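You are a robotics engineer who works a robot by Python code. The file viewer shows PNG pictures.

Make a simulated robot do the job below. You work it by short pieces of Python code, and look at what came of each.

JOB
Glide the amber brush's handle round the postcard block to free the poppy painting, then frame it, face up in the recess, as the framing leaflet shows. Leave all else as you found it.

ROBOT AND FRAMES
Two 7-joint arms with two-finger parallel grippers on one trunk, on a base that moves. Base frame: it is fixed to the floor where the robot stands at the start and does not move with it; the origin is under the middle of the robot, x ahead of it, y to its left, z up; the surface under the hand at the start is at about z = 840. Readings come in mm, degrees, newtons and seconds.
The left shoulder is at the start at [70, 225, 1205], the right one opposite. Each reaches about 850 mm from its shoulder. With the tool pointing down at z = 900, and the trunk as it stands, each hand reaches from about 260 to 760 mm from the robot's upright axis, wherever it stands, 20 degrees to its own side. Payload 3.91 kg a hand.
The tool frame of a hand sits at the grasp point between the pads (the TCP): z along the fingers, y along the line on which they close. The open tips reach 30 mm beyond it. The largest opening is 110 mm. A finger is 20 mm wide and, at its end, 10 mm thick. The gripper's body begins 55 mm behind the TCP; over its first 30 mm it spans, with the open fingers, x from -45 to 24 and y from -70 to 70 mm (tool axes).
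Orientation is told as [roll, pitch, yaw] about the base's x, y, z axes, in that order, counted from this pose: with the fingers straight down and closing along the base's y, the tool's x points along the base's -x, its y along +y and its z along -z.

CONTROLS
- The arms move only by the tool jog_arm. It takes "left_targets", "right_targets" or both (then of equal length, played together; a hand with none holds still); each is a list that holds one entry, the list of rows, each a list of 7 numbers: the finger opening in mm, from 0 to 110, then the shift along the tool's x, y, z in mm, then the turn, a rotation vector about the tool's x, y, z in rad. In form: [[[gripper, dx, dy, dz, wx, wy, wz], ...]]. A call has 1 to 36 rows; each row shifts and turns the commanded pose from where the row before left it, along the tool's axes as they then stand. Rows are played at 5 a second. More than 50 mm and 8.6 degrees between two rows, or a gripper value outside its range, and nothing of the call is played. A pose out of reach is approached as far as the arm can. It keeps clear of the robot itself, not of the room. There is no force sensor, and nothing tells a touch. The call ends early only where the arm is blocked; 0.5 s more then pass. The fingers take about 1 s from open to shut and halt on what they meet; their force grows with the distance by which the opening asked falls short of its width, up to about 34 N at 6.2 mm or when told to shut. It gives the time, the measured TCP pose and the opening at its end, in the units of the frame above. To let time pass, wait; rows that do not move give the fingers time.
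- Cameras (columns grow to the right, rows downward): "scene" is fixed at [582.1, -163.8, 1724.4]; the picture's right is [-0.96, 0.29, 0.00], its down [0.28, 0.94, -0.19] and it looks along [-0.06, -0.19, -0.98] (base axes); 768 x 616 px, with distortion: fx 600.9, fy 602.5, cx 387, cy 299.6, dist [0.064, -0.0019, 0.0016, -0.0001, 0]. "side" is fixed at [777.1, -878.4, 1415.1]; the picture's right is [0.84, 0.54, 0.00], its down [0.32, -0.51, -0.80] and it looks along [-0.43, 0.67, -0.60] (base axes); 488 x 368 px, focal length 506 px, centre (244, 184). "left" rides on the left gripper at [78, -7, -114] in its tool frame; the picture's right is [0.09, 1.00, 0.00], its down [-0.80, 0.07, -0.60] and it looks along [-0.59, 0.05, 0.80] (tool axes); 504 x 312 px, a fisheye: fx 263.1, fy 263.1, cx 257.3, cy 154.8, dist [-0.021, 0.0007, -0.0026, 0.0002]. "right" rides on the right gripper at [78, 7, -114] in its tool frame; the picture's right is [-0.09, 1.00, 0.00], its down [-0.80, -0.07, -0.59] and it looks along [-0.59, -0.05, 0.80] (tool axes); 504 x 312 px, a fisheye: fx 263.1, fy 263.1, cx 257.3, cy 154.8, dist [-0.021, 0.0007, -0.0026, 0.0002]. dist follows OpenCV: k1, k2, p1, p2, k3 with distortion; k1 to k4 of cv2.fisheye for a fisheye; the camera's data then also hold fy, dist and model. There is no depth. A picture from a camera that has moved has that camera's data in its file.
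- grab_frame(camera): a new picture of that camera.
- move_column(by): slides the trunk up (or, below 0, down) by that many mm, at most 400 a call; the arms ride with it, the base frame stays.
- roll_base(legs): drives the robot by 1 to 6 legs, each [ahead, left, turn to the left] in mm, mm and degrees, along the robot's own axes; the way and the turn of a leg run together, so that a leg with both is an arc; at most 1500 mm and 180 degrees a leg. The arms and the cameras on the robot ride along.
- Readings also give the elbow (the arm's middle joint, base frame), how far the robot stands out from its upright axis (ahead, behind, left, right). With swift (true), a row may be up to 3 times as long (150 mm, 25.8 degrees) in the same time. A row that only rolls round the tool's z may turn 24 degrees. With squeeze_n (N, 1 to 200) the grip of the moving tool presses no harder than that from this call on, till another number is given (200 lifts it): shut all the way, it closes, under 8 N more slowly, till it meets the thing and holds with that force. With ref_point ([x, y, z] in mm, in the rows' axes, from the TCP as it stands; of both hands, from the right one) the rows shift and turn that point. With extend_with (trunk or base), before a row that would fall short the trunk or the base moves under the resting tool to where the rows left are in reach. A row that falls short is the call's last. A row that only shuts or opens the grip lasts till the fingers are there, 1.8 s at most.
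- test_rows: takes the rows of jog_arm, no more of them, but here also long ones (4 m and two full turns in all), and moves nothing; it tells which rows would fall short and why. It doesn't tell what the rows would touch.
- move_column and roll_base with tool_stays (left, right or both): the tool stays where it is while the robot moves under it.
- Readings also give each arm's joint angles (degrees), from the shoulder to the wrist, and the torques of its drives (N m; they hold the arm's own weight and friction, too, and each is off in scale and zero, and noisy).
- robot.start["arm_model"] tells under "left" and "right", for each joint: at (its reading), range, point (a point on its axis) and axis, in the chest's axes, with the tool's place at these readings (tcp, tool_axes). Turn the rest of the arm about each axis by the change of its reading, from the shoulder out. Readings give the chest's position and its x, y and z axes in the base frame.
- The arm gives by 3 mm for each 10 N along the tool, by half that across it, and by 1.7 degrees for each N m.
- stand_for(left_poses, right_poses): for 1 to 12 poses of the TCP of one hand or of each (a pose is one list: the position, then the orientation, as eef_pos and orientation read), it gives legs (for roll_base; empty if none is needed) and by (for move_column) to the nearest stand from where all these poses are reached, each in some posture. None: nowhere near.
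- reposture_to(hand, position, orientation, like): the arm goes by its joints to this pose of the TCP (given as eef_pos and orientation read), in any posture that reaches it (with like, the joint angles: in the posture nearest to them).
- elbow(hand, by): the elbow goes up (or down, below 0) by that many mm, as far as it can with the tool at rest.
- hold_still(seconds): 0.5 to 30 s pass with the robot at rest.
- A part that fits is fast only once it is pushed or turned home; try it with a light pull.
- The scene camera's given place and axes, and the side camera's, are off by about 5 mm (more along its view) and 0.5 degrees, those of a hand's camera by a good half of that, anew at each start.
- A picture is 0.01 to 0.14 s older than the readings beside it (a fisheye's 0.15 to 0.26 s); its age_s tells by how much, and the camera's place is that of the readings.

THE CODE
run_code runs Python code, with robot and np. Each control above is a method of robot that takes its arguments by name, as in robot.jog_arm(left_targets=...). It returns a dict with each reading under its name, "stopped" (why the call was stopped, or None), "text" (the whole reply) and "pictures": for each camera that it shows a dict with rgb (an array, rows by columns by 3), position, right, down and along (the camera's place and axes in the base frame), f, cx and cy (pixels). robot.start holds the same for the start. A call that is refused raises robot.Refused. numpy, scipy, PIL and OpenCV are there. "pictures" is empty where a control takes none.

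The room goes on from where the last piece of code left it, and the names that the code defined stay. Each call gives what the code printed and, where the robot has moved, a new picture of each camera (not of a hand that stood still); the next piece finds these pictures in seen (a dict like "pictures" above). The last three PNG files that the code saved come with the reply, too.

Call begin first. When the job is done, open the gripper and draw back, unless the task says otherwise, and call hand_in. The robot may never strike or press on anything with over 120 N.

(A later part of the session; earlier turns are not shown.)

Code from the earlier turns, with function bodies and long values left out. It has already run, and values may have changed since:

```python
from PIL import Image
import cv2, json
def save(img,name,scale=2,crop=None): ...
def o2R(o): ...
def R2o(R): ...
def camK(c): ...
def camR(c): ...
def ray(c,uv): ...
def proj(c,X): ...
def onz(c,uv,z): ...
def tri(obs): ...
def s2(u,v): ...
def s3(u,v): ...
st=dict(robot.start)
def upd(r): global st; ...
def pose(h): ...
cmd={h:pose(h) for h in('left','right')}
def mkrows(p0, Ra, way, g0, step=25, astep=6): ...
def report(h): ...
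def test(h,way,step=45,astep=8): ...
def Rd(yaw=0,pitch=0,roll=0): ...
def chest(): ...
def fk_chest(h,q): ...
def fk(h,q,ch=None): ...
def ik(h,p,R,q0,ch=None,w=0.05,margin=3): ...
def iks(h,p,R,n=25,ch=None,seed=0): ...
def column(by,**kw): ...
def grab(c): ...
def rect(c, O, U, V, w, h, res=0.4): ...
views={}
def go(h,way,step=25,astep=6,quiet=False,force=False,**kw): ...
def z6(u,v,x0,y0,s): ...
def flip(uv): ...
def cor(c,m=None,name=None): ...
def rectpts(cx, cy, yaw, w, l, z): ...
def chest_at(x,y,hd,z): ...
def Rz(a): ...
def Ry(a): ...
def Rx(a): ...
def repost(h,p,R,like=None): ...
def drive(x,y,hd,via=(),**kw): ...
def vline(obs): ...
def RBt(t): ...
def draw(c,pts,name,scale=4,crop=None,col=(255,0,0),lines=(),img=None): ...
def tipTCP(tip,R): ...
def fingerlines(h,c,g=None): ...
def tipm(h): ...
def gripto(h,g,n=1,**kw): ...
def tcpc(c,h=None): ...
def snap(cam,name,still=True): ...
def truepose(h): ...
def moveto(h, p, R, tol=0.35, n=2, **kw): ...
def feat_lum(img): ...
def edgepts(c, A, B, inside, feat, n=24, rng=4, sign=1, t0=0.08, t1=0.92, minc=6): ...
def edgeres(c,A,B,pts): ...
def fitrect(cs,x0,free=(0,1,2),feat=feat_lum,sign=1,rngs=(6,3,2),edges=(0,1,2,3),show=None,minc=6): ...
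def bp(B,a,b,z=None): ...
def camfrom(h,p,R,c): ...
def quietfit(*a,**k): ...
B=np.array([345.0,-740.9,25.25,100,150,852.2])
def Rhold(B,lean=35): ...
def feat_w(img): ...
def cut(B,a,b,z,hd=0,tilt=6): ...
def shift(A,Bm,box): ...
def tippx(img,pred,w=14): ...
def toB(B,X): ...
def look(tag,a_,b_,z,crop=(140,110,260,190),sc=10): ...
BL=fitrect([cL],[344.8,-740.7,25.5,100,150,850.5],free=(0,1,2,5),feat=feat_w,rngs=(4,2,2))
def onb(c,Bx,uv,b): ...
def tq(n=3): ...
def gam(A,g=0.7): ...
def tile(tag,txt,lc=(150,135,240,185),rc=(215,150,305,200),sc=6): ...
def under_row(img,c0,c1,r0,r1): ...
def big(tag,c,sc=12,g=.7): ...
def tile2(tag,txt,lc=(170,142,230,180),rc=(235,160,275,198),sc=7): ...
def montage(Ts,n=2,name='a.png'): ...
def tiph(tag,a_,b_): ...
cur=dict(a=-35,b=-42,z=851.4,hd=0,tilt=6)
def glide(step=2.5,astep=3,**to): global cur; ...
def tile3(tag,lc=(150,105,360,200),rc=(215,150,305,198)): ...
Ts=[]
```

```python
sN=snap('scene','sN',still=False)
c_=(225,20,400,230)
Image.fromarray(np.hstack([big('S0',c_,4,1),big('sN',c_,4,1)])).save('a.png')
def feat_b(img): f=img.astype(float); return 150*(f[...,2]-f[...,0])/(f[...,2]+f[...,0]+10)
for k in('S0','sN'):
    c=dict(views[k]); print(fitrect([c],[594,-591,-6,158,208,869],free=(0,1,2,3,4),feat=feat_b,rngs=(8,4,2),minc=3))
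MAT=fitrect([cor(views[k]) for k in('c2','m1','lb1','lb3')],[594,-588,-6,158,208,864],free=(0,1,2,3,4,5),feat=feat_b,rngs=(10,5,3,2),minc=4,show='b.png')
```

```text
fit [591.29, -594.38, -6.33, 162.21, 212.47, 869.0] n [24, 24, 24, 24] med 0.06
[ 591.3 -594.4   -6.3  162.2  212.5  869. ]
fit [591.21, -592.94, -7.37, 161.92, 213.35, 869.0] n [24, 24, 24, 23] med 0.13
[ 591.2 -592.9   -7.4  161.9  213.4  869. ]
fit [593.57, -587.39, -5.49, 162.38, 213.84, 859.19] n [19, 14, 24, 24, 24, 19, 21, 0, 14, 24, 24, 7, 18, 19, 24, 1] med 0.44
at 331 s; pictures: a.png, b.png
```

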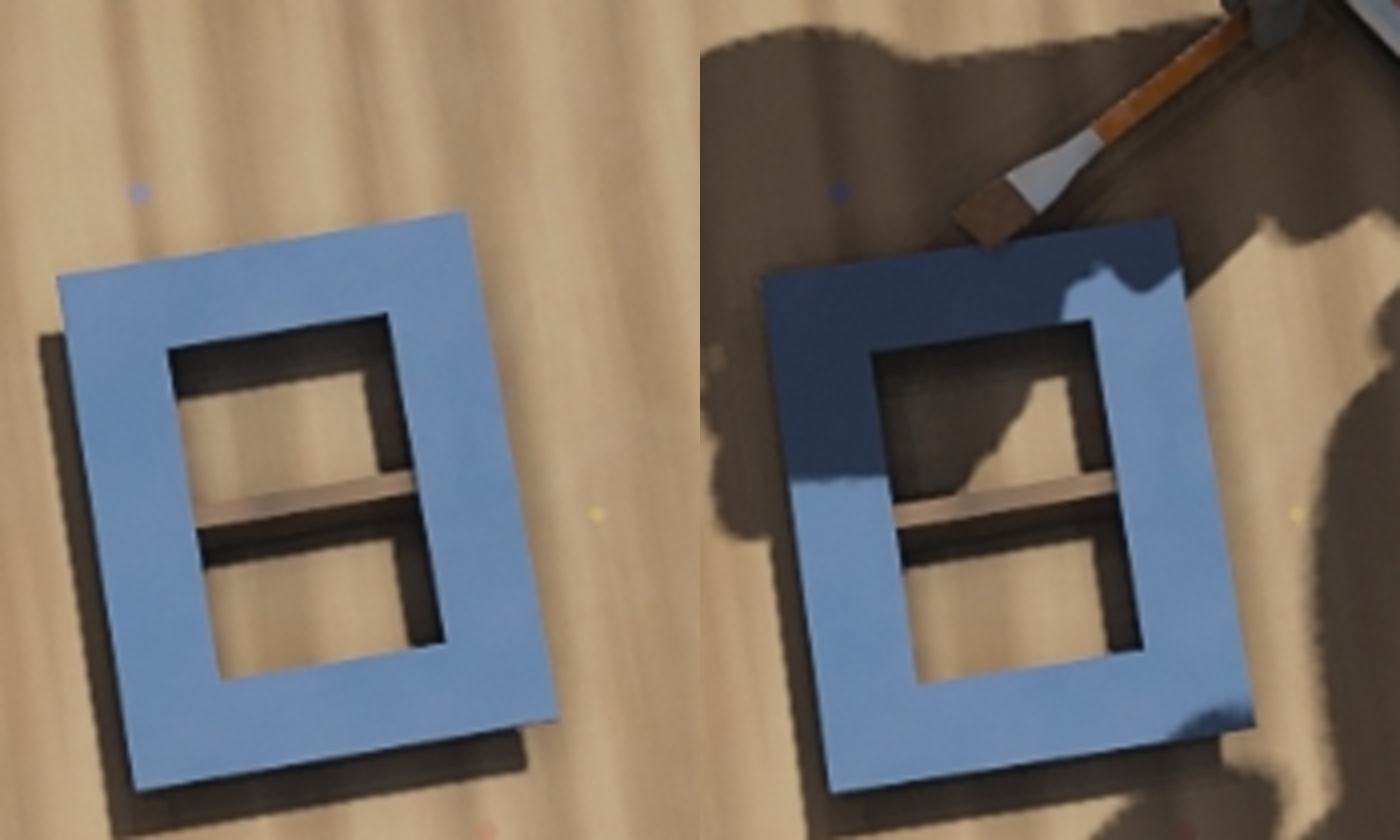

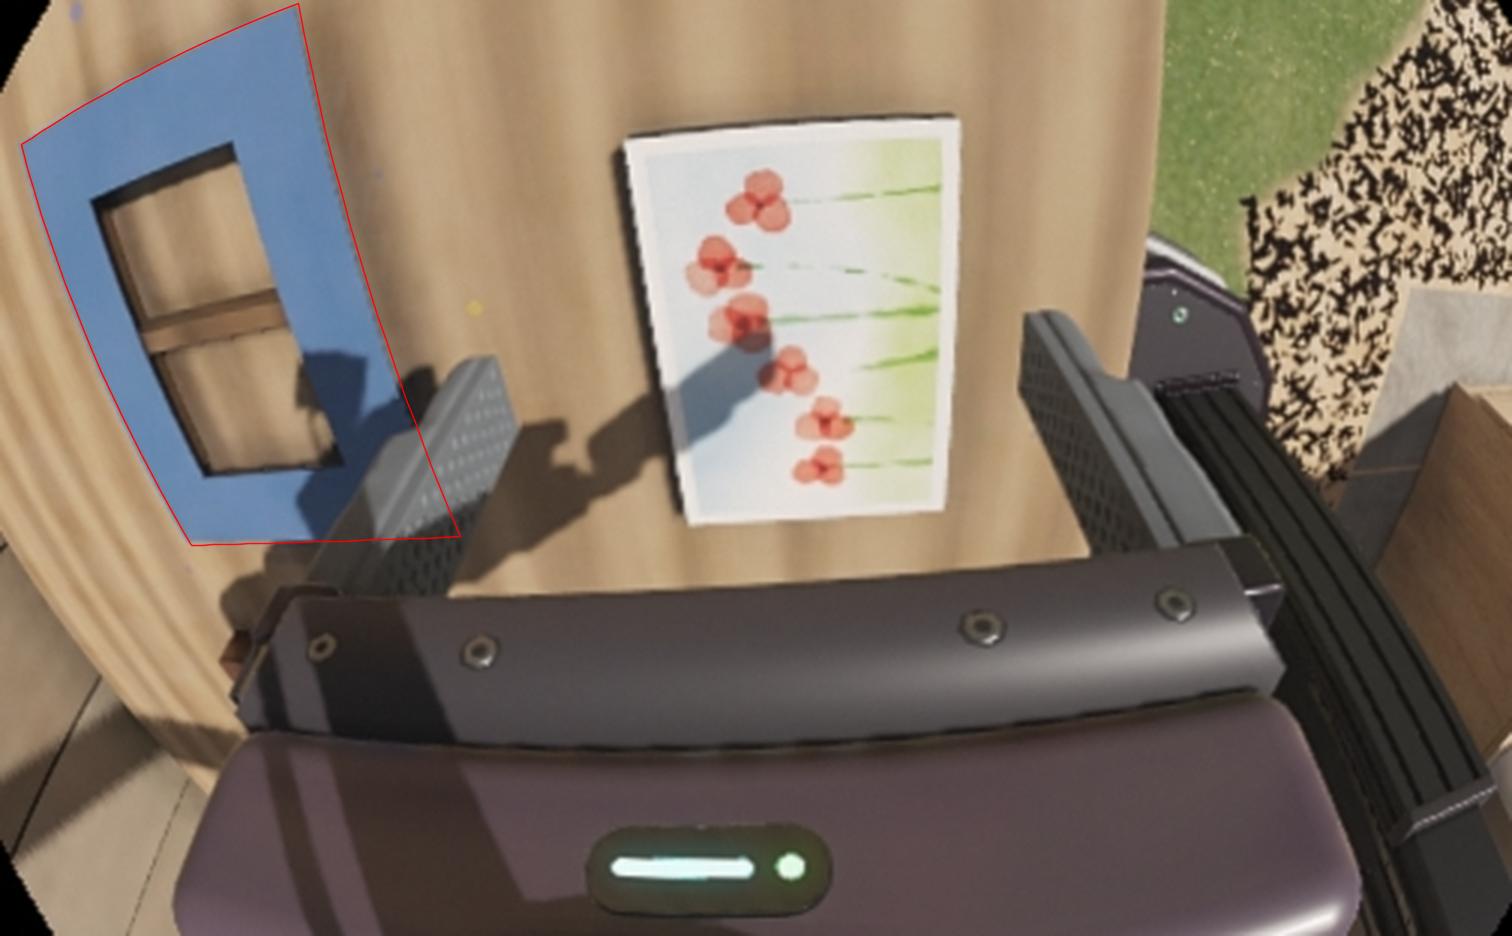

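```python
Ts=[]
glide(hd=168); glide(tilt=10); Ts.append(tile3('s8'))
glide(b=-25,hd=163); Ts.append(tile3('s9'))
glide(b=0,hd=160); Ts.append(tile3('s10'))
montage(Ts,1)
pl,Rl=cmd['left']; pr,Rr=cmd['right']
def boxpts(p,R,xs,ys,zs,n=6): return np.array([p+R@np.array([x,y,z]) for x in np.linspace(*xs,n) for y in np.linspace(*ys,n*2) for z in np.linspace(*zs,n)])
def body(p,R,w): return np.r_[boxpts(p,R,(-24,24),(-w,w),(-110,-55)),boxpts(p,R,(-45,0),(-20,20),(-100,-55)),boxpts(p,R,(-45,45),(-50,50),(-240,-110))]
from scipy.spatial import cKDTree
for b_ in(0,10,20):
    pr,Rr=cut(B,**{**cur,'b':b_}); print(b_,cKDTree(body(pl,Rl,68)).query(body(pr,Rr,58))[0].min())
```

```text
s8 {'a': 32.5, 'b': -58, 'z': 851.4, 'hd': 168, 'tilt': 10} [17.86, 0.17, 7.43, -3.74, 0.36, -0.15, -0.03] dz -1.4
s9 {'a': 32.5, 'b': -25, 'z': 851.4, 'hd': 163, 'tilt': 10} [17.82, -0.18, 7.71, -3.47, 0.34, -0.09, -0.04] dz -1.9
s10 {'a': 32.5, 'b': 0, 'z': 851.4, 'hd': 160, 'tilt': 10} [17.15, 0.76, 7.73, -3.16, 0.36, -0.15, -0.02] dz -1.1
0 36.88676007283143
10 27.39208020716023
20 18.439605404681778
at 340 s; pictures: scene, right, side, a.png
```

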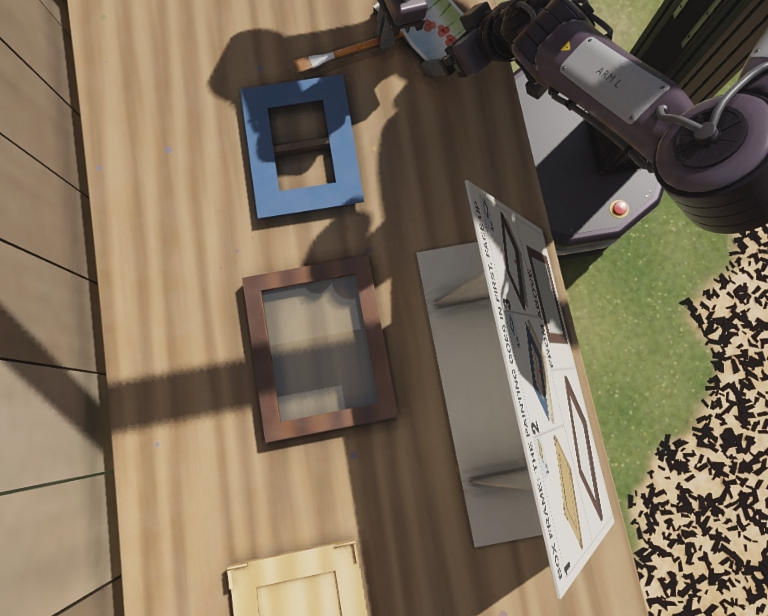

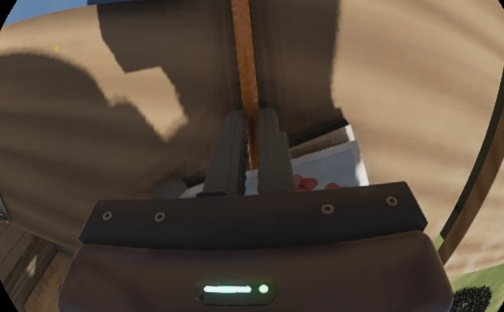

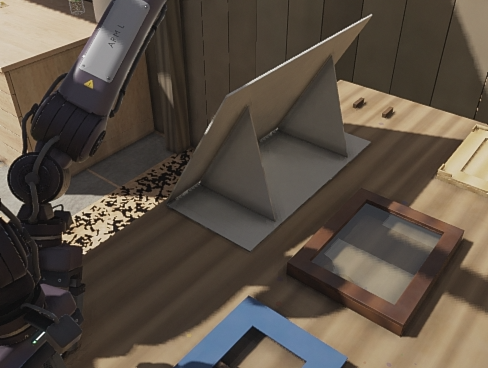

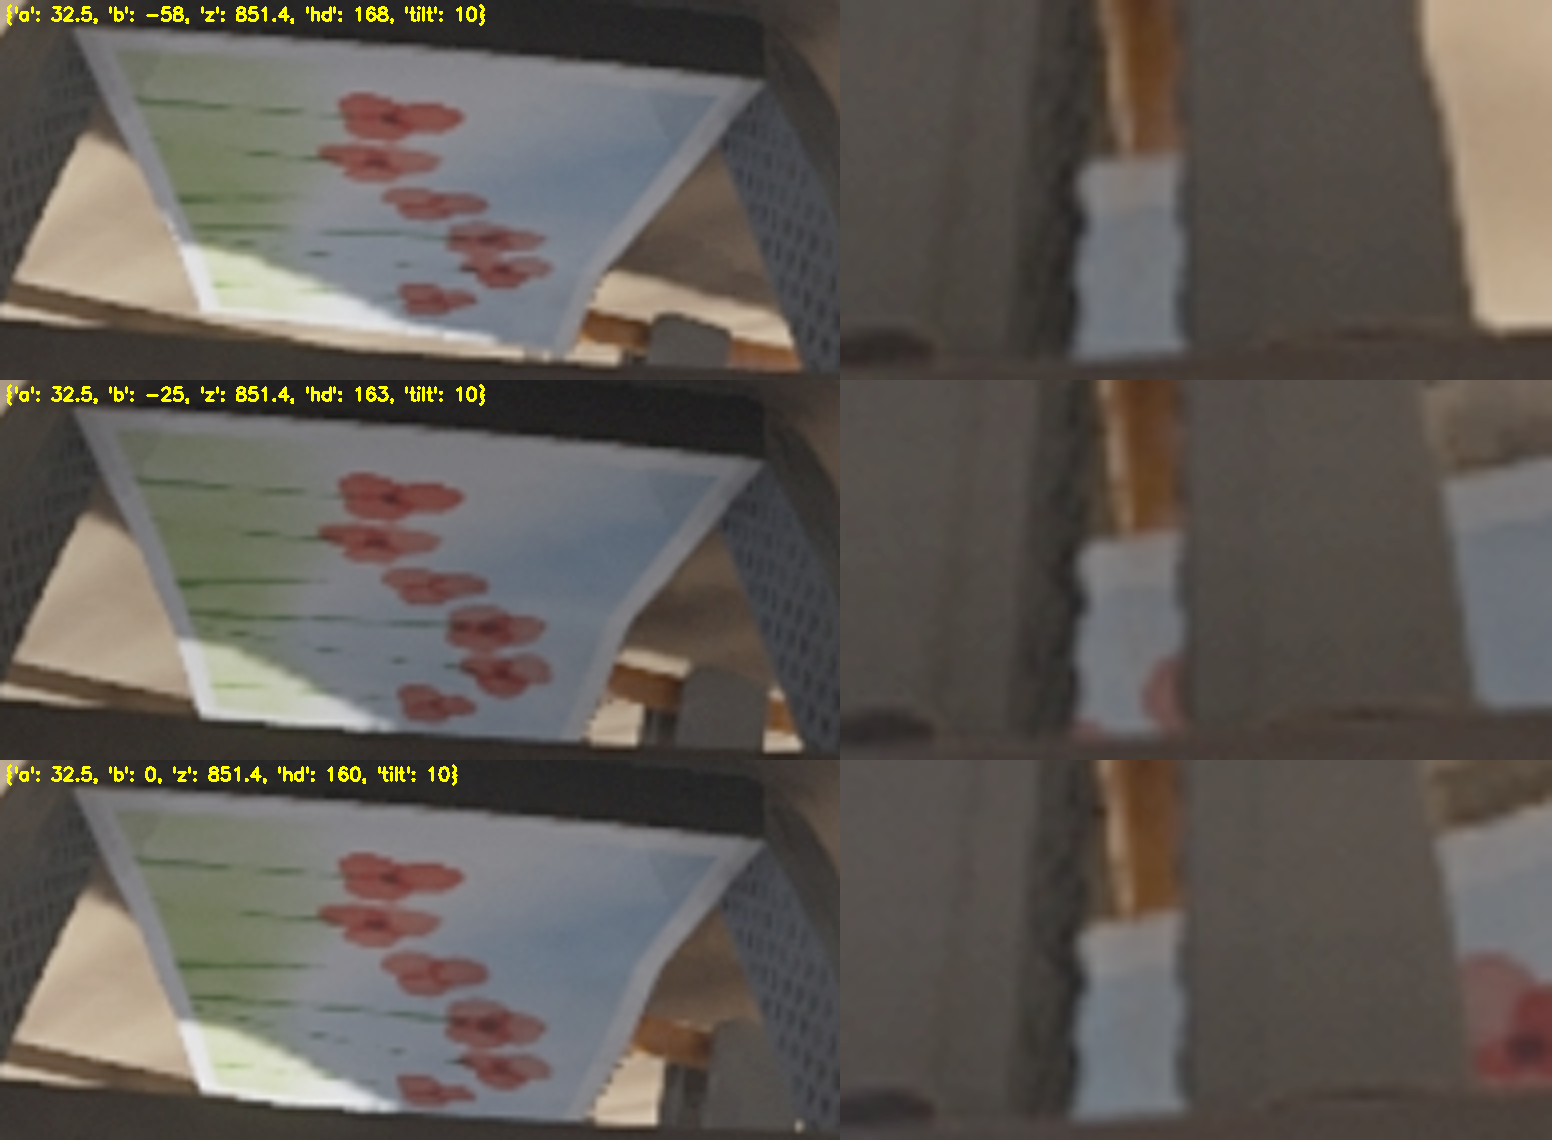

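```python
Ts=[]
glide(b=10,hd=158); Ts.append(tile3('s11'))
glide(a=32.5+25,b=0); Ts.append(tile3('s12'))
montage(Ts,1)
a=views['s12']; save(gam(a['rgb']),'b.png',8,(290,135,380,190))
```

```text
s11 {'a': 32.5, 'b': 10, 'z': 851.4, 'hd': 158, 'tilt': 10} [17.27, 0.13, 7.8, -3.1, 0.26, -0.18, -0.03] dz -2.1
s12 {'a': 57.5, 'b': 0, 'z': 851.4, 'hd': 158, 'tilt': 10} [17.64, 0.38, 7.57, -3.59, 0.3, -0.15, -0.02] dz -1.2
at 345 s; pictures: scene, right, side, a.png, b.png
```

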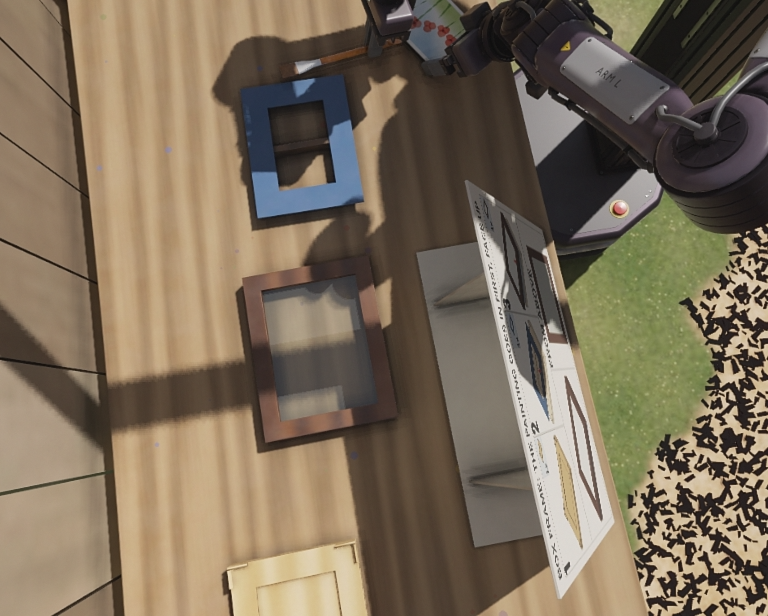

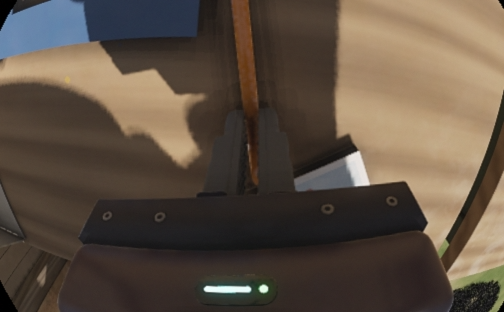

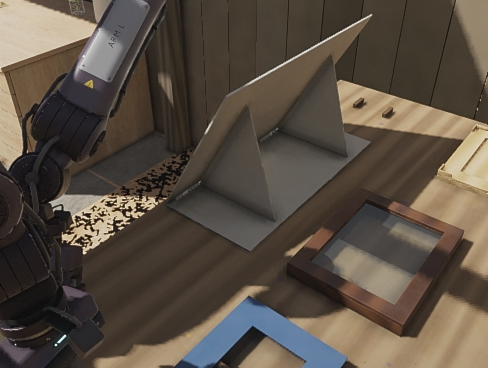

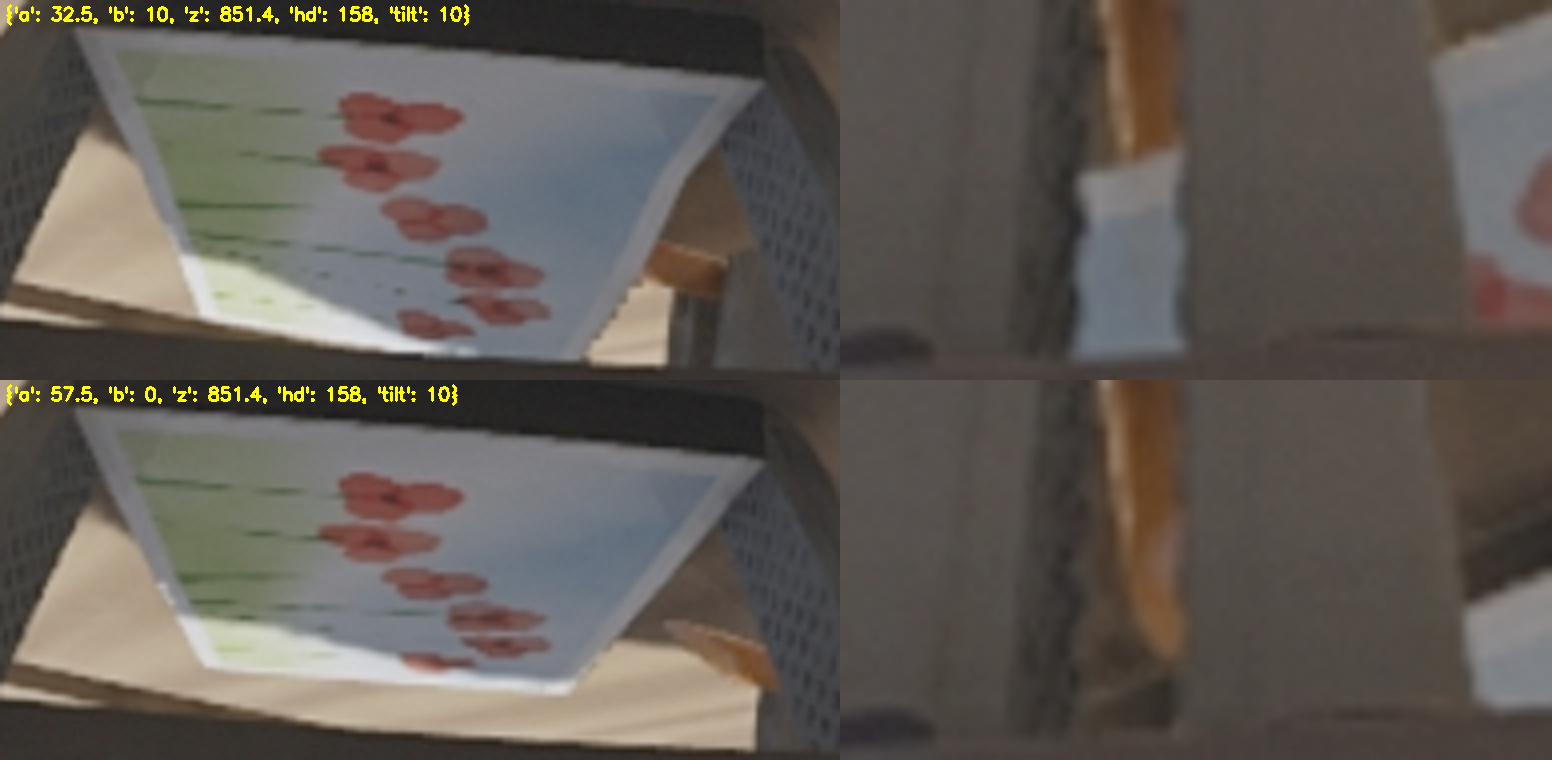

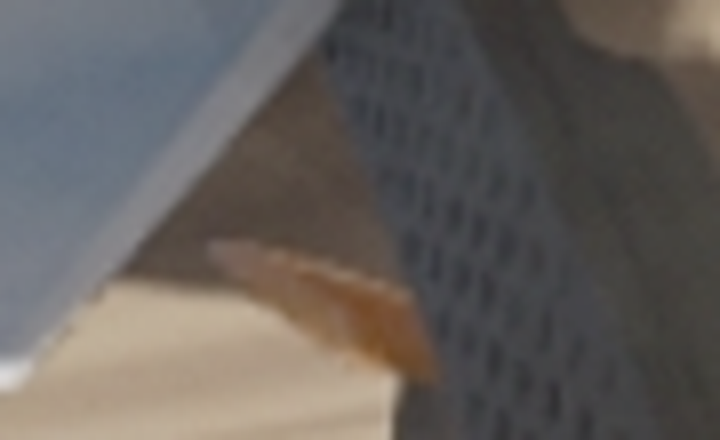

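```python
cL=cor(camfrom('left',*cmd['left'],views['s12']))
print('tip ref',onb(cL,BL,z6(206,252,290,135,8),0),'q0',onb(cL,BL,z6(115,91,170,142,7),0),'k0',onb(cL,BL,z6(210,118,150,135,6),0))
glide(z=885,step=8)
go('right',[([400,-900,960],Rd(150,10)),([300,-1020,980],Rd(100,5))],astep=8)
gripto('left',110,2)
go('left',[(cmd['left'][0]+[0,0,35],None)],step=10,quiet=True)
Rg=Rd(B[2]-90,0)
go('left',[(tipTCP(bp(B,0,50,885),Rg),Rg)])
a=snap('left','v1'); Bn=fitrect([cor(camfrom('left',*cmd['left'],a))],[*B[:5],850.6],feat=feat_w,rngs=(6,3,2),show='a.png')
print(st['left_joint angles'])
```

```text
tip ref [55.53, 0.0, 2.55] q0 [-51.49, 0.0, 1.02] k0 [-52.73, 0.0, 0.84]
right pos [  300.9 -1018.6   976.8] ori [  0.    4.7 100.1] open 7.2 | cmd [  300. -1020.   980.] [ -0.   5. 100.] | J [101.5, 61.4, -116.6, 116.4, -75.5, -6.3, 37.0] t 349.7 stopped None
left opening 110.0
left pos [ 323.2 -694.4  915.3] ori [  0.2   0.  -64.6] open 110.0 | cmd [ 323.6 -695.7  915. ] [ -0.   -0.  -64.6] | J [85.5, 19.5, -108.5, 103.0, -71.3, -9.1, 114.7] t 353.6 stopped None
fit [344.3, -738.72, 25.45, 100.0, 150.0, 850.6] n [21, 24, 21, 0] med 0.14
[85.5, 19.2, -108.4, 102.7, -71.5, -8.9, 114.7]
at 354 s; pictures: scene, right, left, side, a.png
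```

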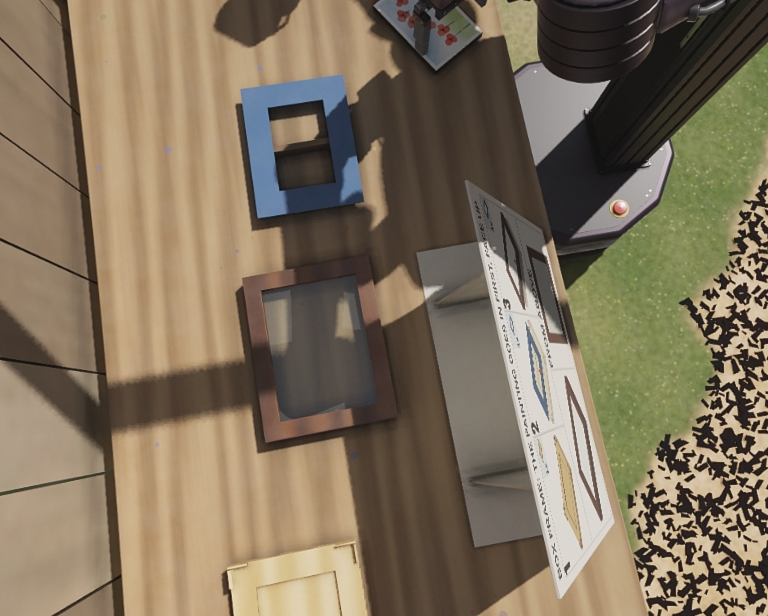

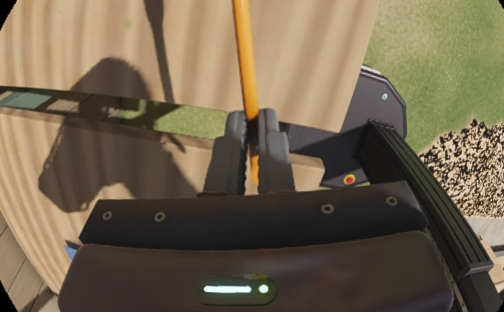

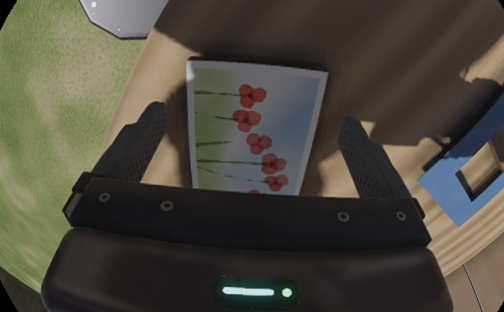

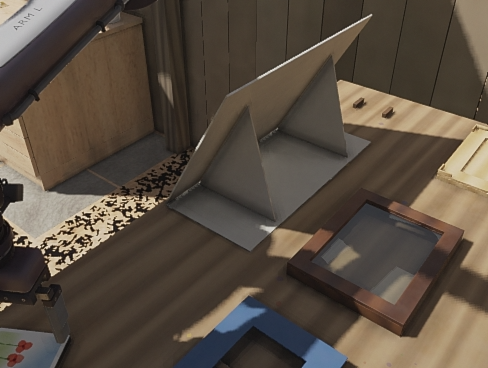

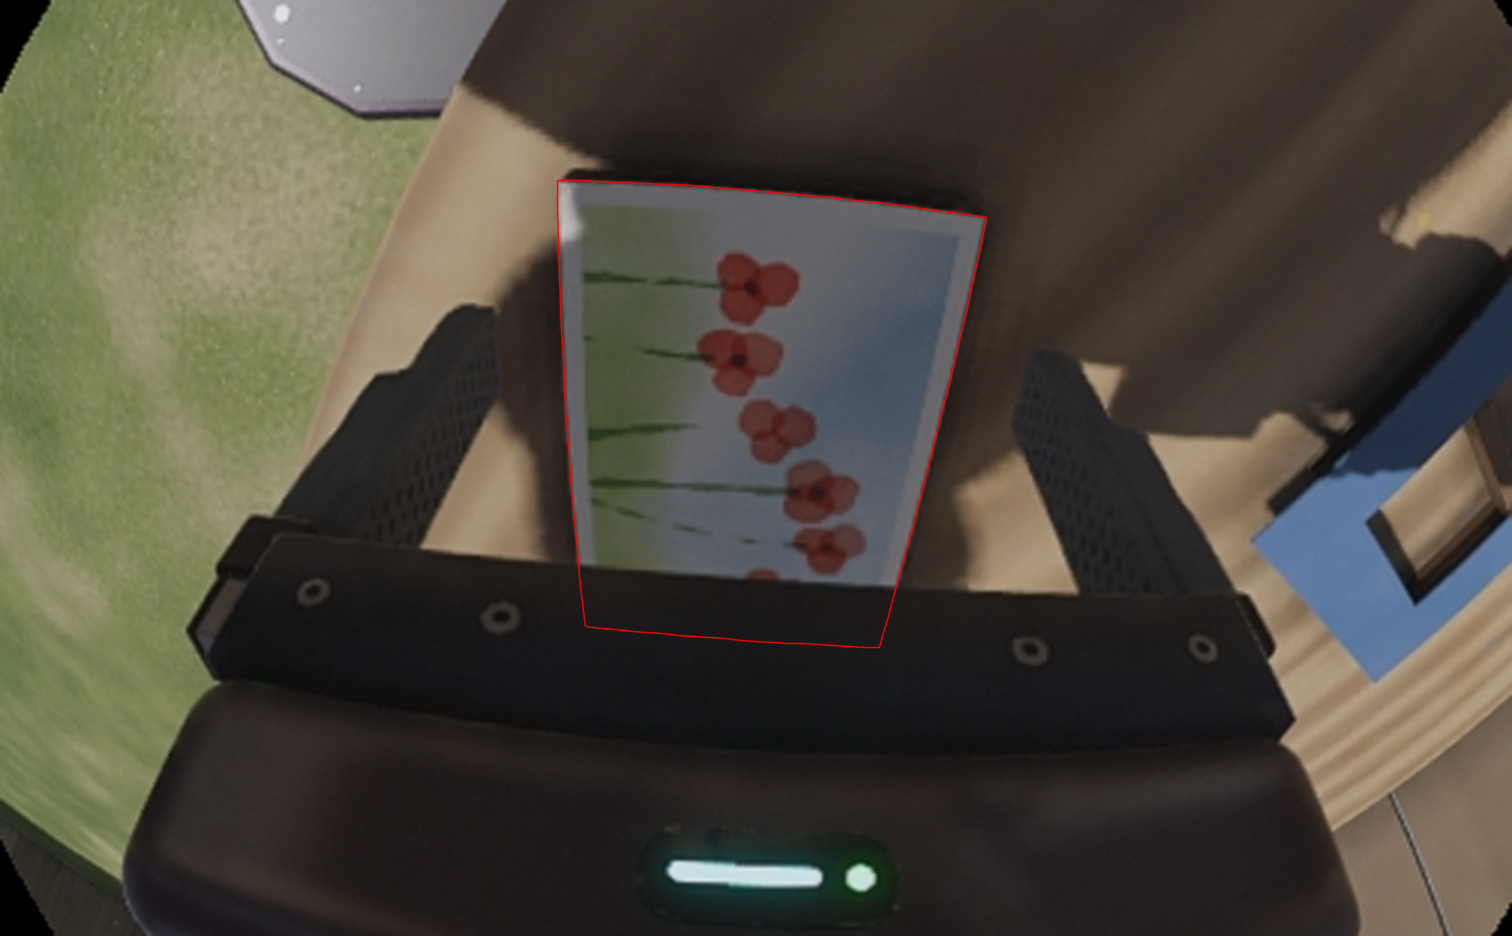

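```python
B[:3]=344.6,-740.0,25.45; Rg=Rd(B[2]-90,0)
go('left',[(tipTCP(bp(B,0,48,841.5),Rg),Rg)],step=10)
gripto('left',0,2)
way=[(cmd['left'][0]+[0,0,12],None,None,4)]
for t in np.linspace(0,1,27)[1:]:
    Bt=B.copy(); Bt[:3]=B[:3]+t*(np.array([338,-760,-169])-B[:3]); Rt=Rd(Bt[2]-90,0); way.append((tipTCP(bp(Bt,0,48,853.5),Rt),Rt))
go('left',way,astep=8)
go('left',[(tipTCP(bp(Bt,0,48,845),Rt),Rt,None,4),(tipTCP(bp(Bt,0,48,841.5),Rt),Rt,None,1.5)])
gripto('left',110,2)
go('left',[(cmd['left'][0]+[0,0,30],None)],step=10,quiet=True)
B=np.array([338,-760,11,100,150,852.2])
go('left',[(bp(B,0,-30,975),None)])
a=snap('left','w2'); Bn=fitrect([cor(camfrom('left',*cmd['left'],a))],[*B[:5],850.6],feat=feat_w,rngs=(8,4,2),show='a.png')
```

```text
left pos [ 323.6 -695.9  872.4] ori [  0.2   0.1 -64.6] open 110.0 | cmd [ 324.  -696.7  871.5] [ -0.   -0.  -64.6] | J [80.8, 17.9, -111.2, 97.7, -67.2, -12.3, 111.0] t 356.2 stopped None
left opening 99.3
left pos [ 346.5 -804.8  885. ] ori [ -0.2   0.2 100.9] open 99.3 | cmd [ 347.2 -807.1  883.5] [  0.   0. 101.] | J [93.3, -8.6, -126.2, 79.4, -54.0, 9.0, -72.4] t 363.8 stopped None
left pos [ 347.7 -806.5  872.8] ori [  0.    0.1 101.1] open 99.3 | cmd [ 347.2 -807.1  871.5] [  0.   0. 101.] | J [91.8, -9.4, -127.2, 77.5, -53.4, 8.9, -72.9] t 365.3 stopped None
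left opening 109.6
left pos [ 343.1 -787.8  975.6] ori [  0.1   0.  101.1] open 109.6 | cmd [ 343.7 -789.4  975. ] [  0.   0. 101.] | J [105.0, -0.9, -117.9, 92.5, -61.2, 13.5, -69.2] t 368.7 stopped None
fit [339.51, -759.61, 10.4, 100.0, 150.0, 850.6] n [24, 24, 24, 24] med 0.14
at 369 s; pictures: scene, left, side, a.png
```

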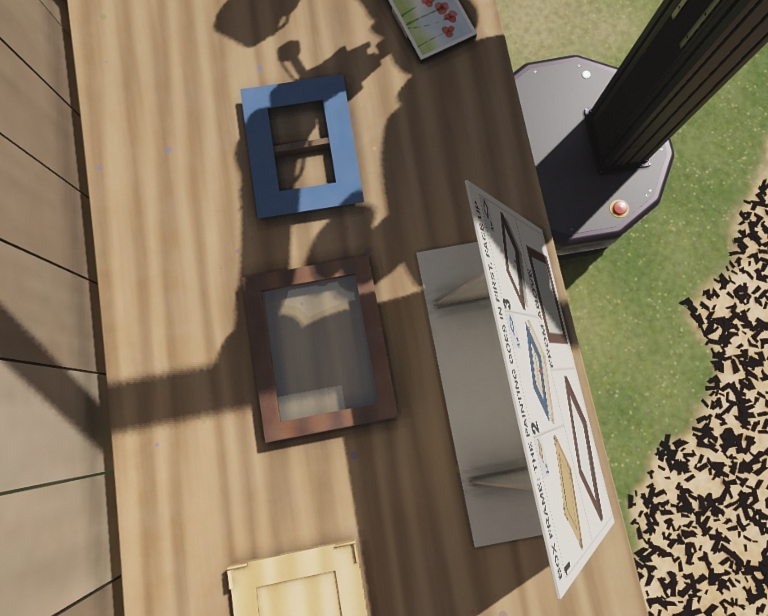

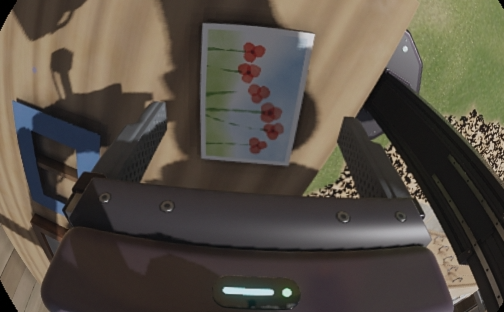

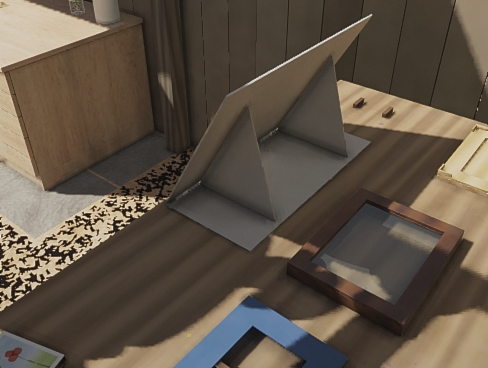

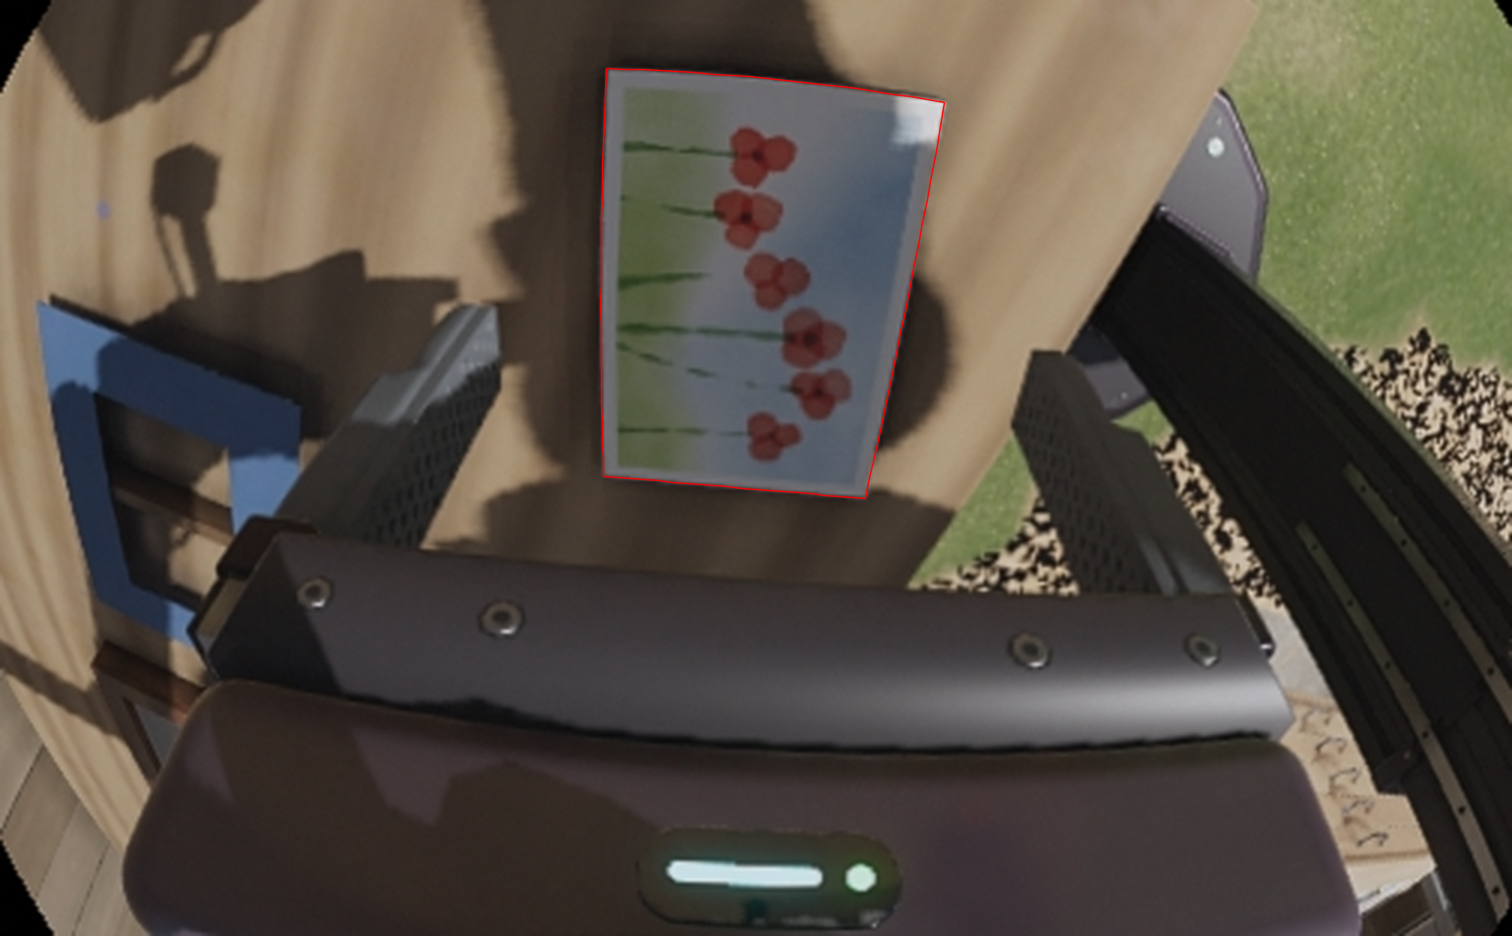

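```python
B=np.array([339.2,-759.6,10.6,100,150,852.2]); RH=Rhold(B)
way=[(bp(B,0,20,975),Rd(190,0)),(bp(B,0,60,960),Rd(280,0)),(tipTCP(bp(B,0,58,875),RH),RH)]
go('left',way,astep=8)
a=snap('left','h2'); b1=fitrect([cor(camfrom('left',*cmd['left'],a))],B,free=(0,1,2,5),feat=feat_w,rngs=(6,3,2))
B[:3]=b1[:3]; RH=Rhold(B)
go('left',[(tipTCP(bp(B,0,58,851),RH),RH,None,6),(tipTCP(bp(B,0,58,845.5),RH),RH,None,2)])
gripto('left',0,2,squeeze_n=15)
a=snap('left','h3'); BL=fitrect([cor(camfrom('left',*cmd['left'],a))],b1,free=(0,1,2,5),feat=feat_w,rngs=(4,3,2))
tipT=np.array([-48.0,0,26.7])
way=[([420,-900,960],Rd(170,8)),cut(B,70,-10,890,180,8),cut(B,60,0,858,180,8)]
test('right',way+[cut(B,33,0,852,180,8),cut(B,33,-58,852,180,8),cut(B,33,-58,852,90,8),cut(B,-35,-58,852,90,8),cut(B,-35,-58,852,10,8),cut(B,-35,0,852,10,8)],step=100,astep=20)
go('right',way,step=20,astep=8)
cur=dict(a=60,b=0,z=858,hd=180,tilt=8)
glide(a=56,z=853.5)
montage([tile3('u0')],1)
save(gam(views['u0r']['rgb']),'b.png',6,(140,140,380,200))
```

```text
left pos [ 325.6 -682.9  902. ] ori [  0.4 -34.8 -79.8] open 109.6 | cmd [ 325.4 -685.7  899.6] [ -0.  -35.  -79.4] | J [74.8, 50.4, -111.0, 116.5, -28.5, -13.3, 68.1] t 375.6 stopped None
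fit [339.73, -761.06, 10.79, 100.0, 150.0, 848.41] n [24, 24, 24, 24] med 0.37
left pos [ 324.3 -683.9  871.9] ori [  0.3 -34.7 -79.2] open 109.6 | cmd [ 325.7 -687.2  870.1] [ -0.  -35.  -79.2] | J [72.2, 48.0, -113.3, 112.7, -24.3, -13.7, 65.9] t 378.3 stopped None
left opening 99.8
fit [339.72, -759.41, 9.96, 100.0, 150.0, 850.47] n [24, 24, 21, 24] med 0.34
20 every row is in reach
right pos [ 441.4 -736.7  891.1] ori [  -0.1    8.3 -169.2] open 7.2 | cmd [ 441.7 -741.6  891.1] [   0.     8.  -169.2] | J [88.6, 6.1, -117.1, 76.8, -58.1, -2.4, -35.1] t 384.5 stopped None
u0 {'a': 56, 'b': 0, 'z': 853.5, 'hd': 180, 'tilt': 8} [18.26, 0.05, 8.16, -3.17, 0.33, -0.09, -0.01] dz -1.1
at 386 s; pictures: scene, right, left, side, a.png, b.png
```

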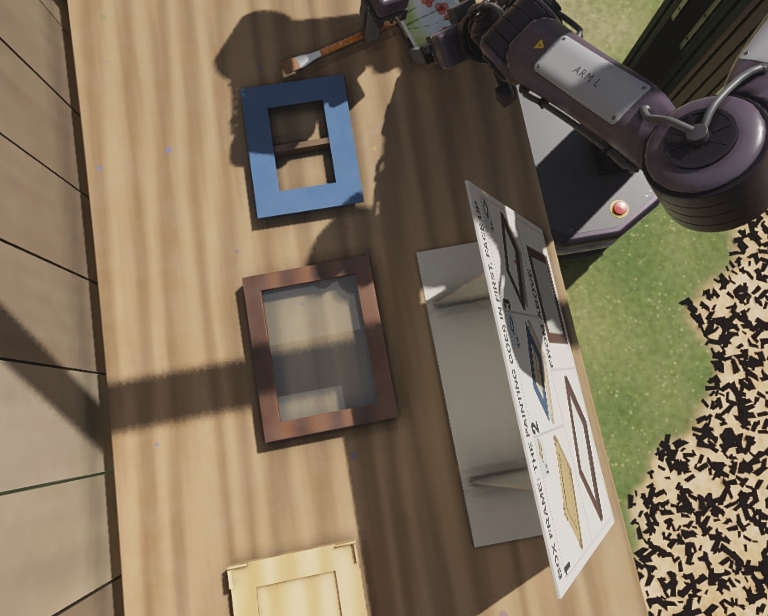

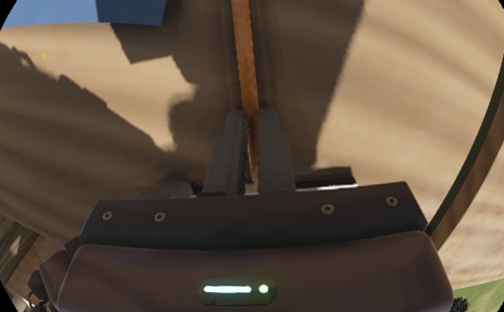

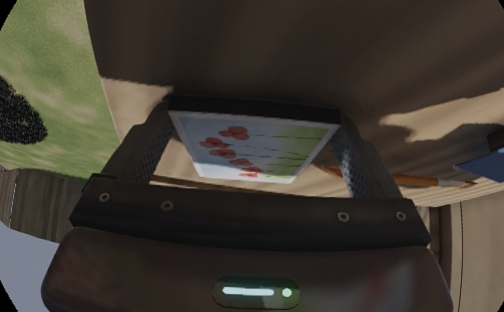

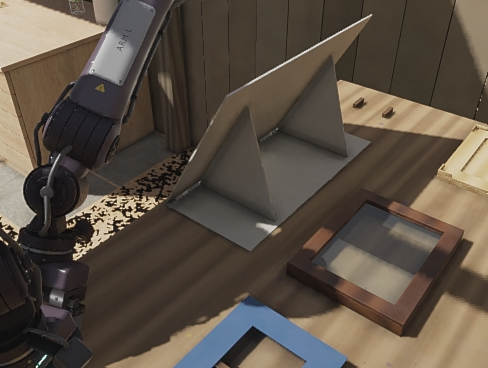

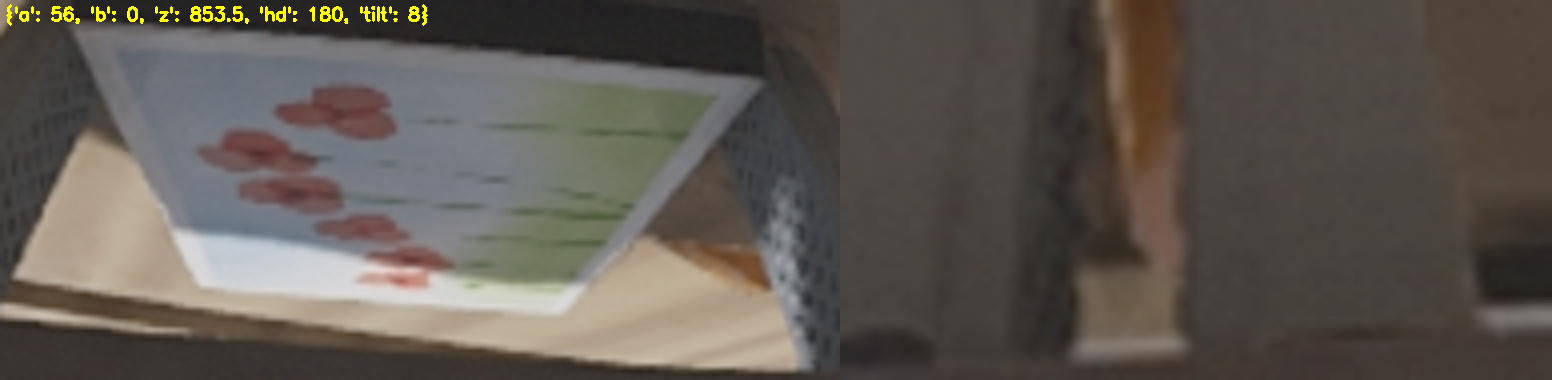

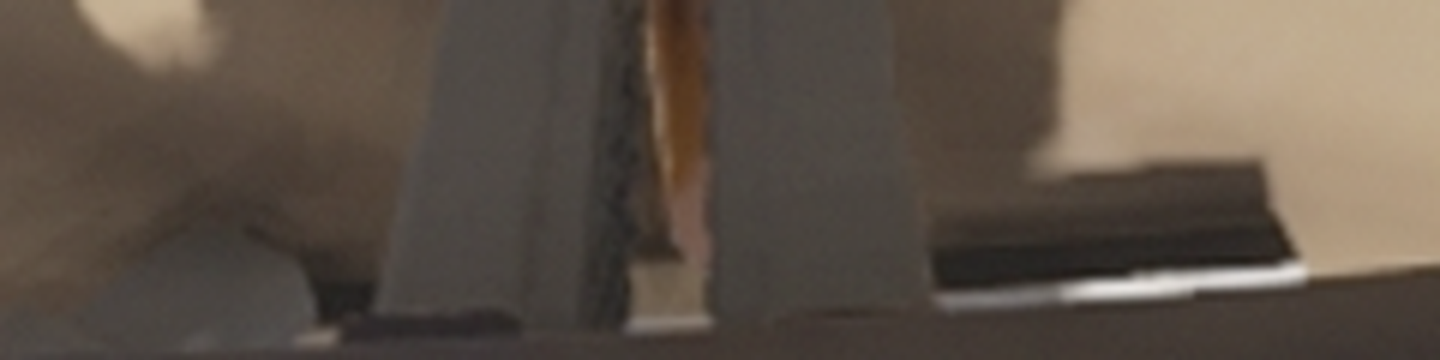

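```python
cR=cor(camfrom('right',*cmd['right'],views['u0r']))
print('edge in right terms',toB(B,onz(cR,[z6(1305,260,140,140,6),z6(945,292,140,140,6)],853)))
cL=cor(camfrom('left',*cmd['left'],views['u0']))
save(gam(views['u0']['rgb']),'a.png',16,(295,150,350,182))
for z in(844,842.5,841.7,841,840.3):
    glide(a=60,z=z,step=3); t_=tq(3); a=snap('left','y%.1f'%z,still=False); print(z,t_)
Image.fromarray(np.hstack([big('y%.1f'%z,(310,135,345,165),9) for z in(844,842.5,841.7,841,840.3)])).save('b.png')
glide(z=846)
```

```text
edge in right terms [[ 48.3 -75.4 853. ]
 [ 48.4 -28.1 853. ]]
844 [18.08, 0.02, 7.86, -3.08, 0.33, -0.11, -0.02]
842.5 [18.07, 0.14, 7.79, -3.14, 0.34, -0.12, -0.04]
841.7 [18.01, -0.06, 7.75, -3.29, 0.36, -0.1, -0.02]
841 [18.07, -0.03, 7.82, -3.1, 0.36, -0.11, -0.04]
840.3 [17.98, -0.15, 7.78, -3.1, 0.36, -0.11, -0.03]
at 397 s; pictures: scene, right, side, a.png, b.png
```

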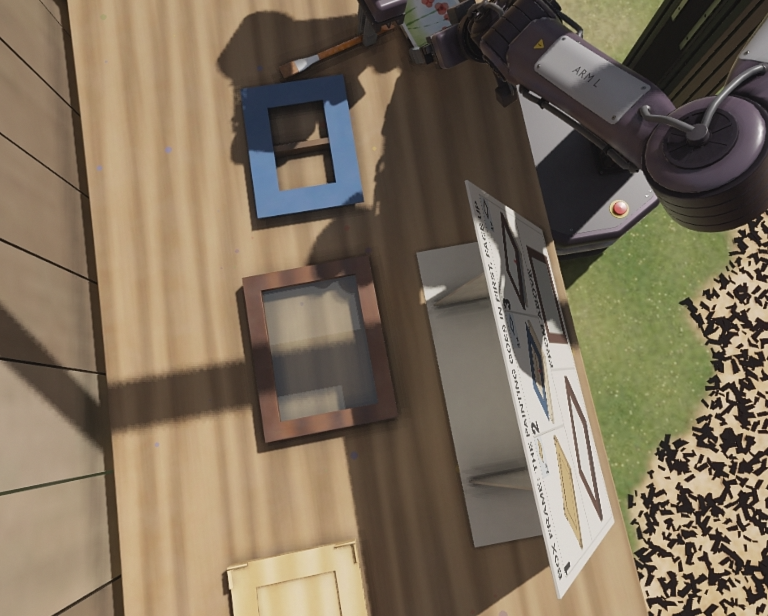

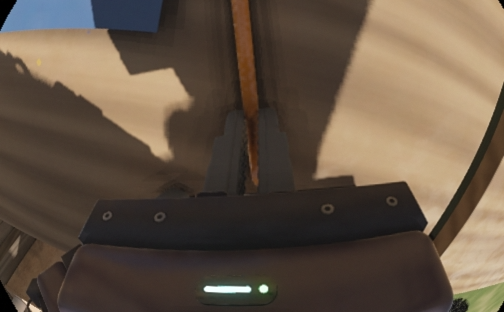

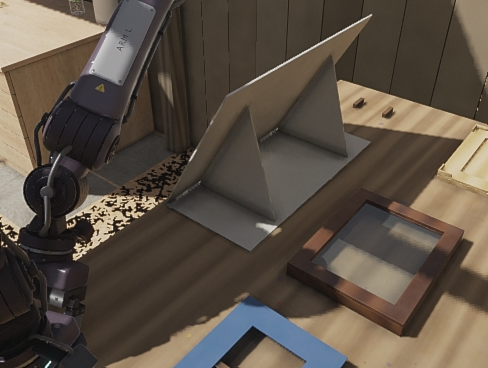

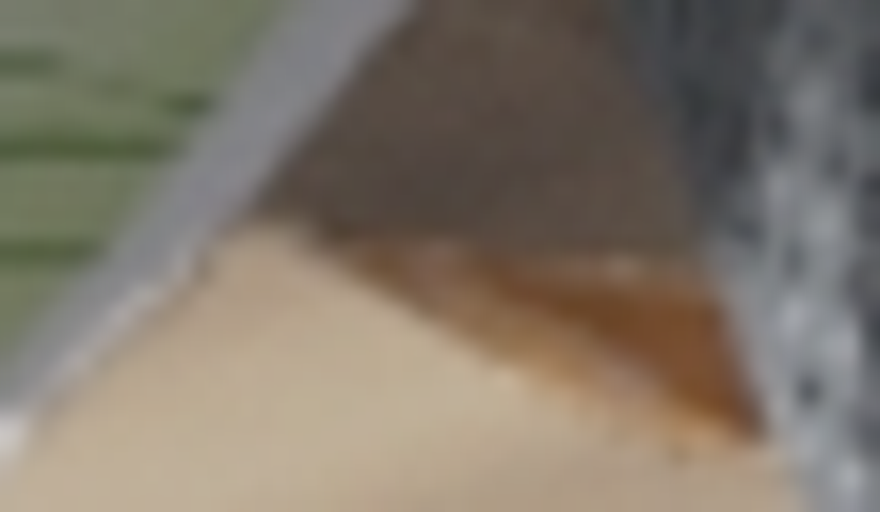

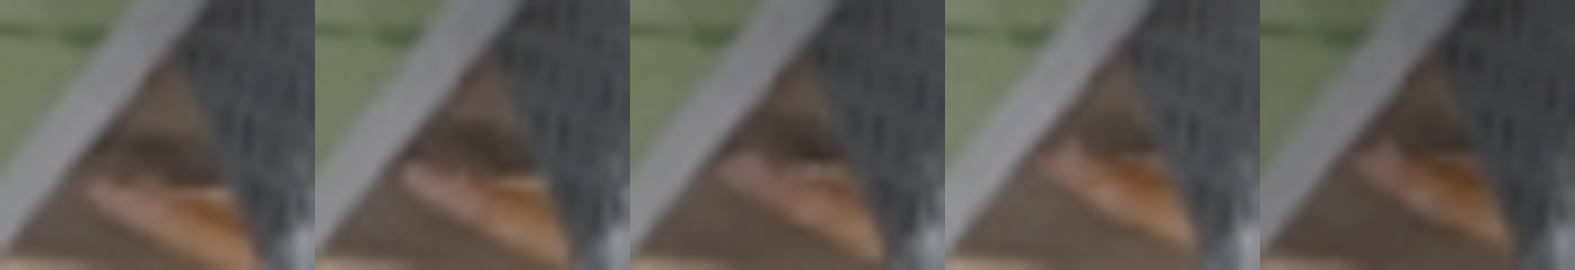

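```python
def tile4(tag,txt): return tile(tag,txt,(275,145,335,183),(235,160,275,198),7)
glide(a=56,z=854,step=4); glide(a=52,z=851.9,step=2)
Ts=[tile4('z0','a=52')]
for a_ in(47,43,38):
    glide(a=a_,step=2); Ts.append(tile4('z%d'%a_,'a=%d'%a_)); print(st['right_joint torques'])
montage(Ts)
```

```text
[17.31, -0.45, 7.62, -3.12, 0.28, -0.08, -0.04]
[17.75, -0.2, 8.24, -3.0, 0.33, -0.13, -0.02]
[16.42, -0.25, 7.22, -2.86, 0.12, 0.02, -0.06]
at 403 s; pictures: scene, right, side, a.png
```

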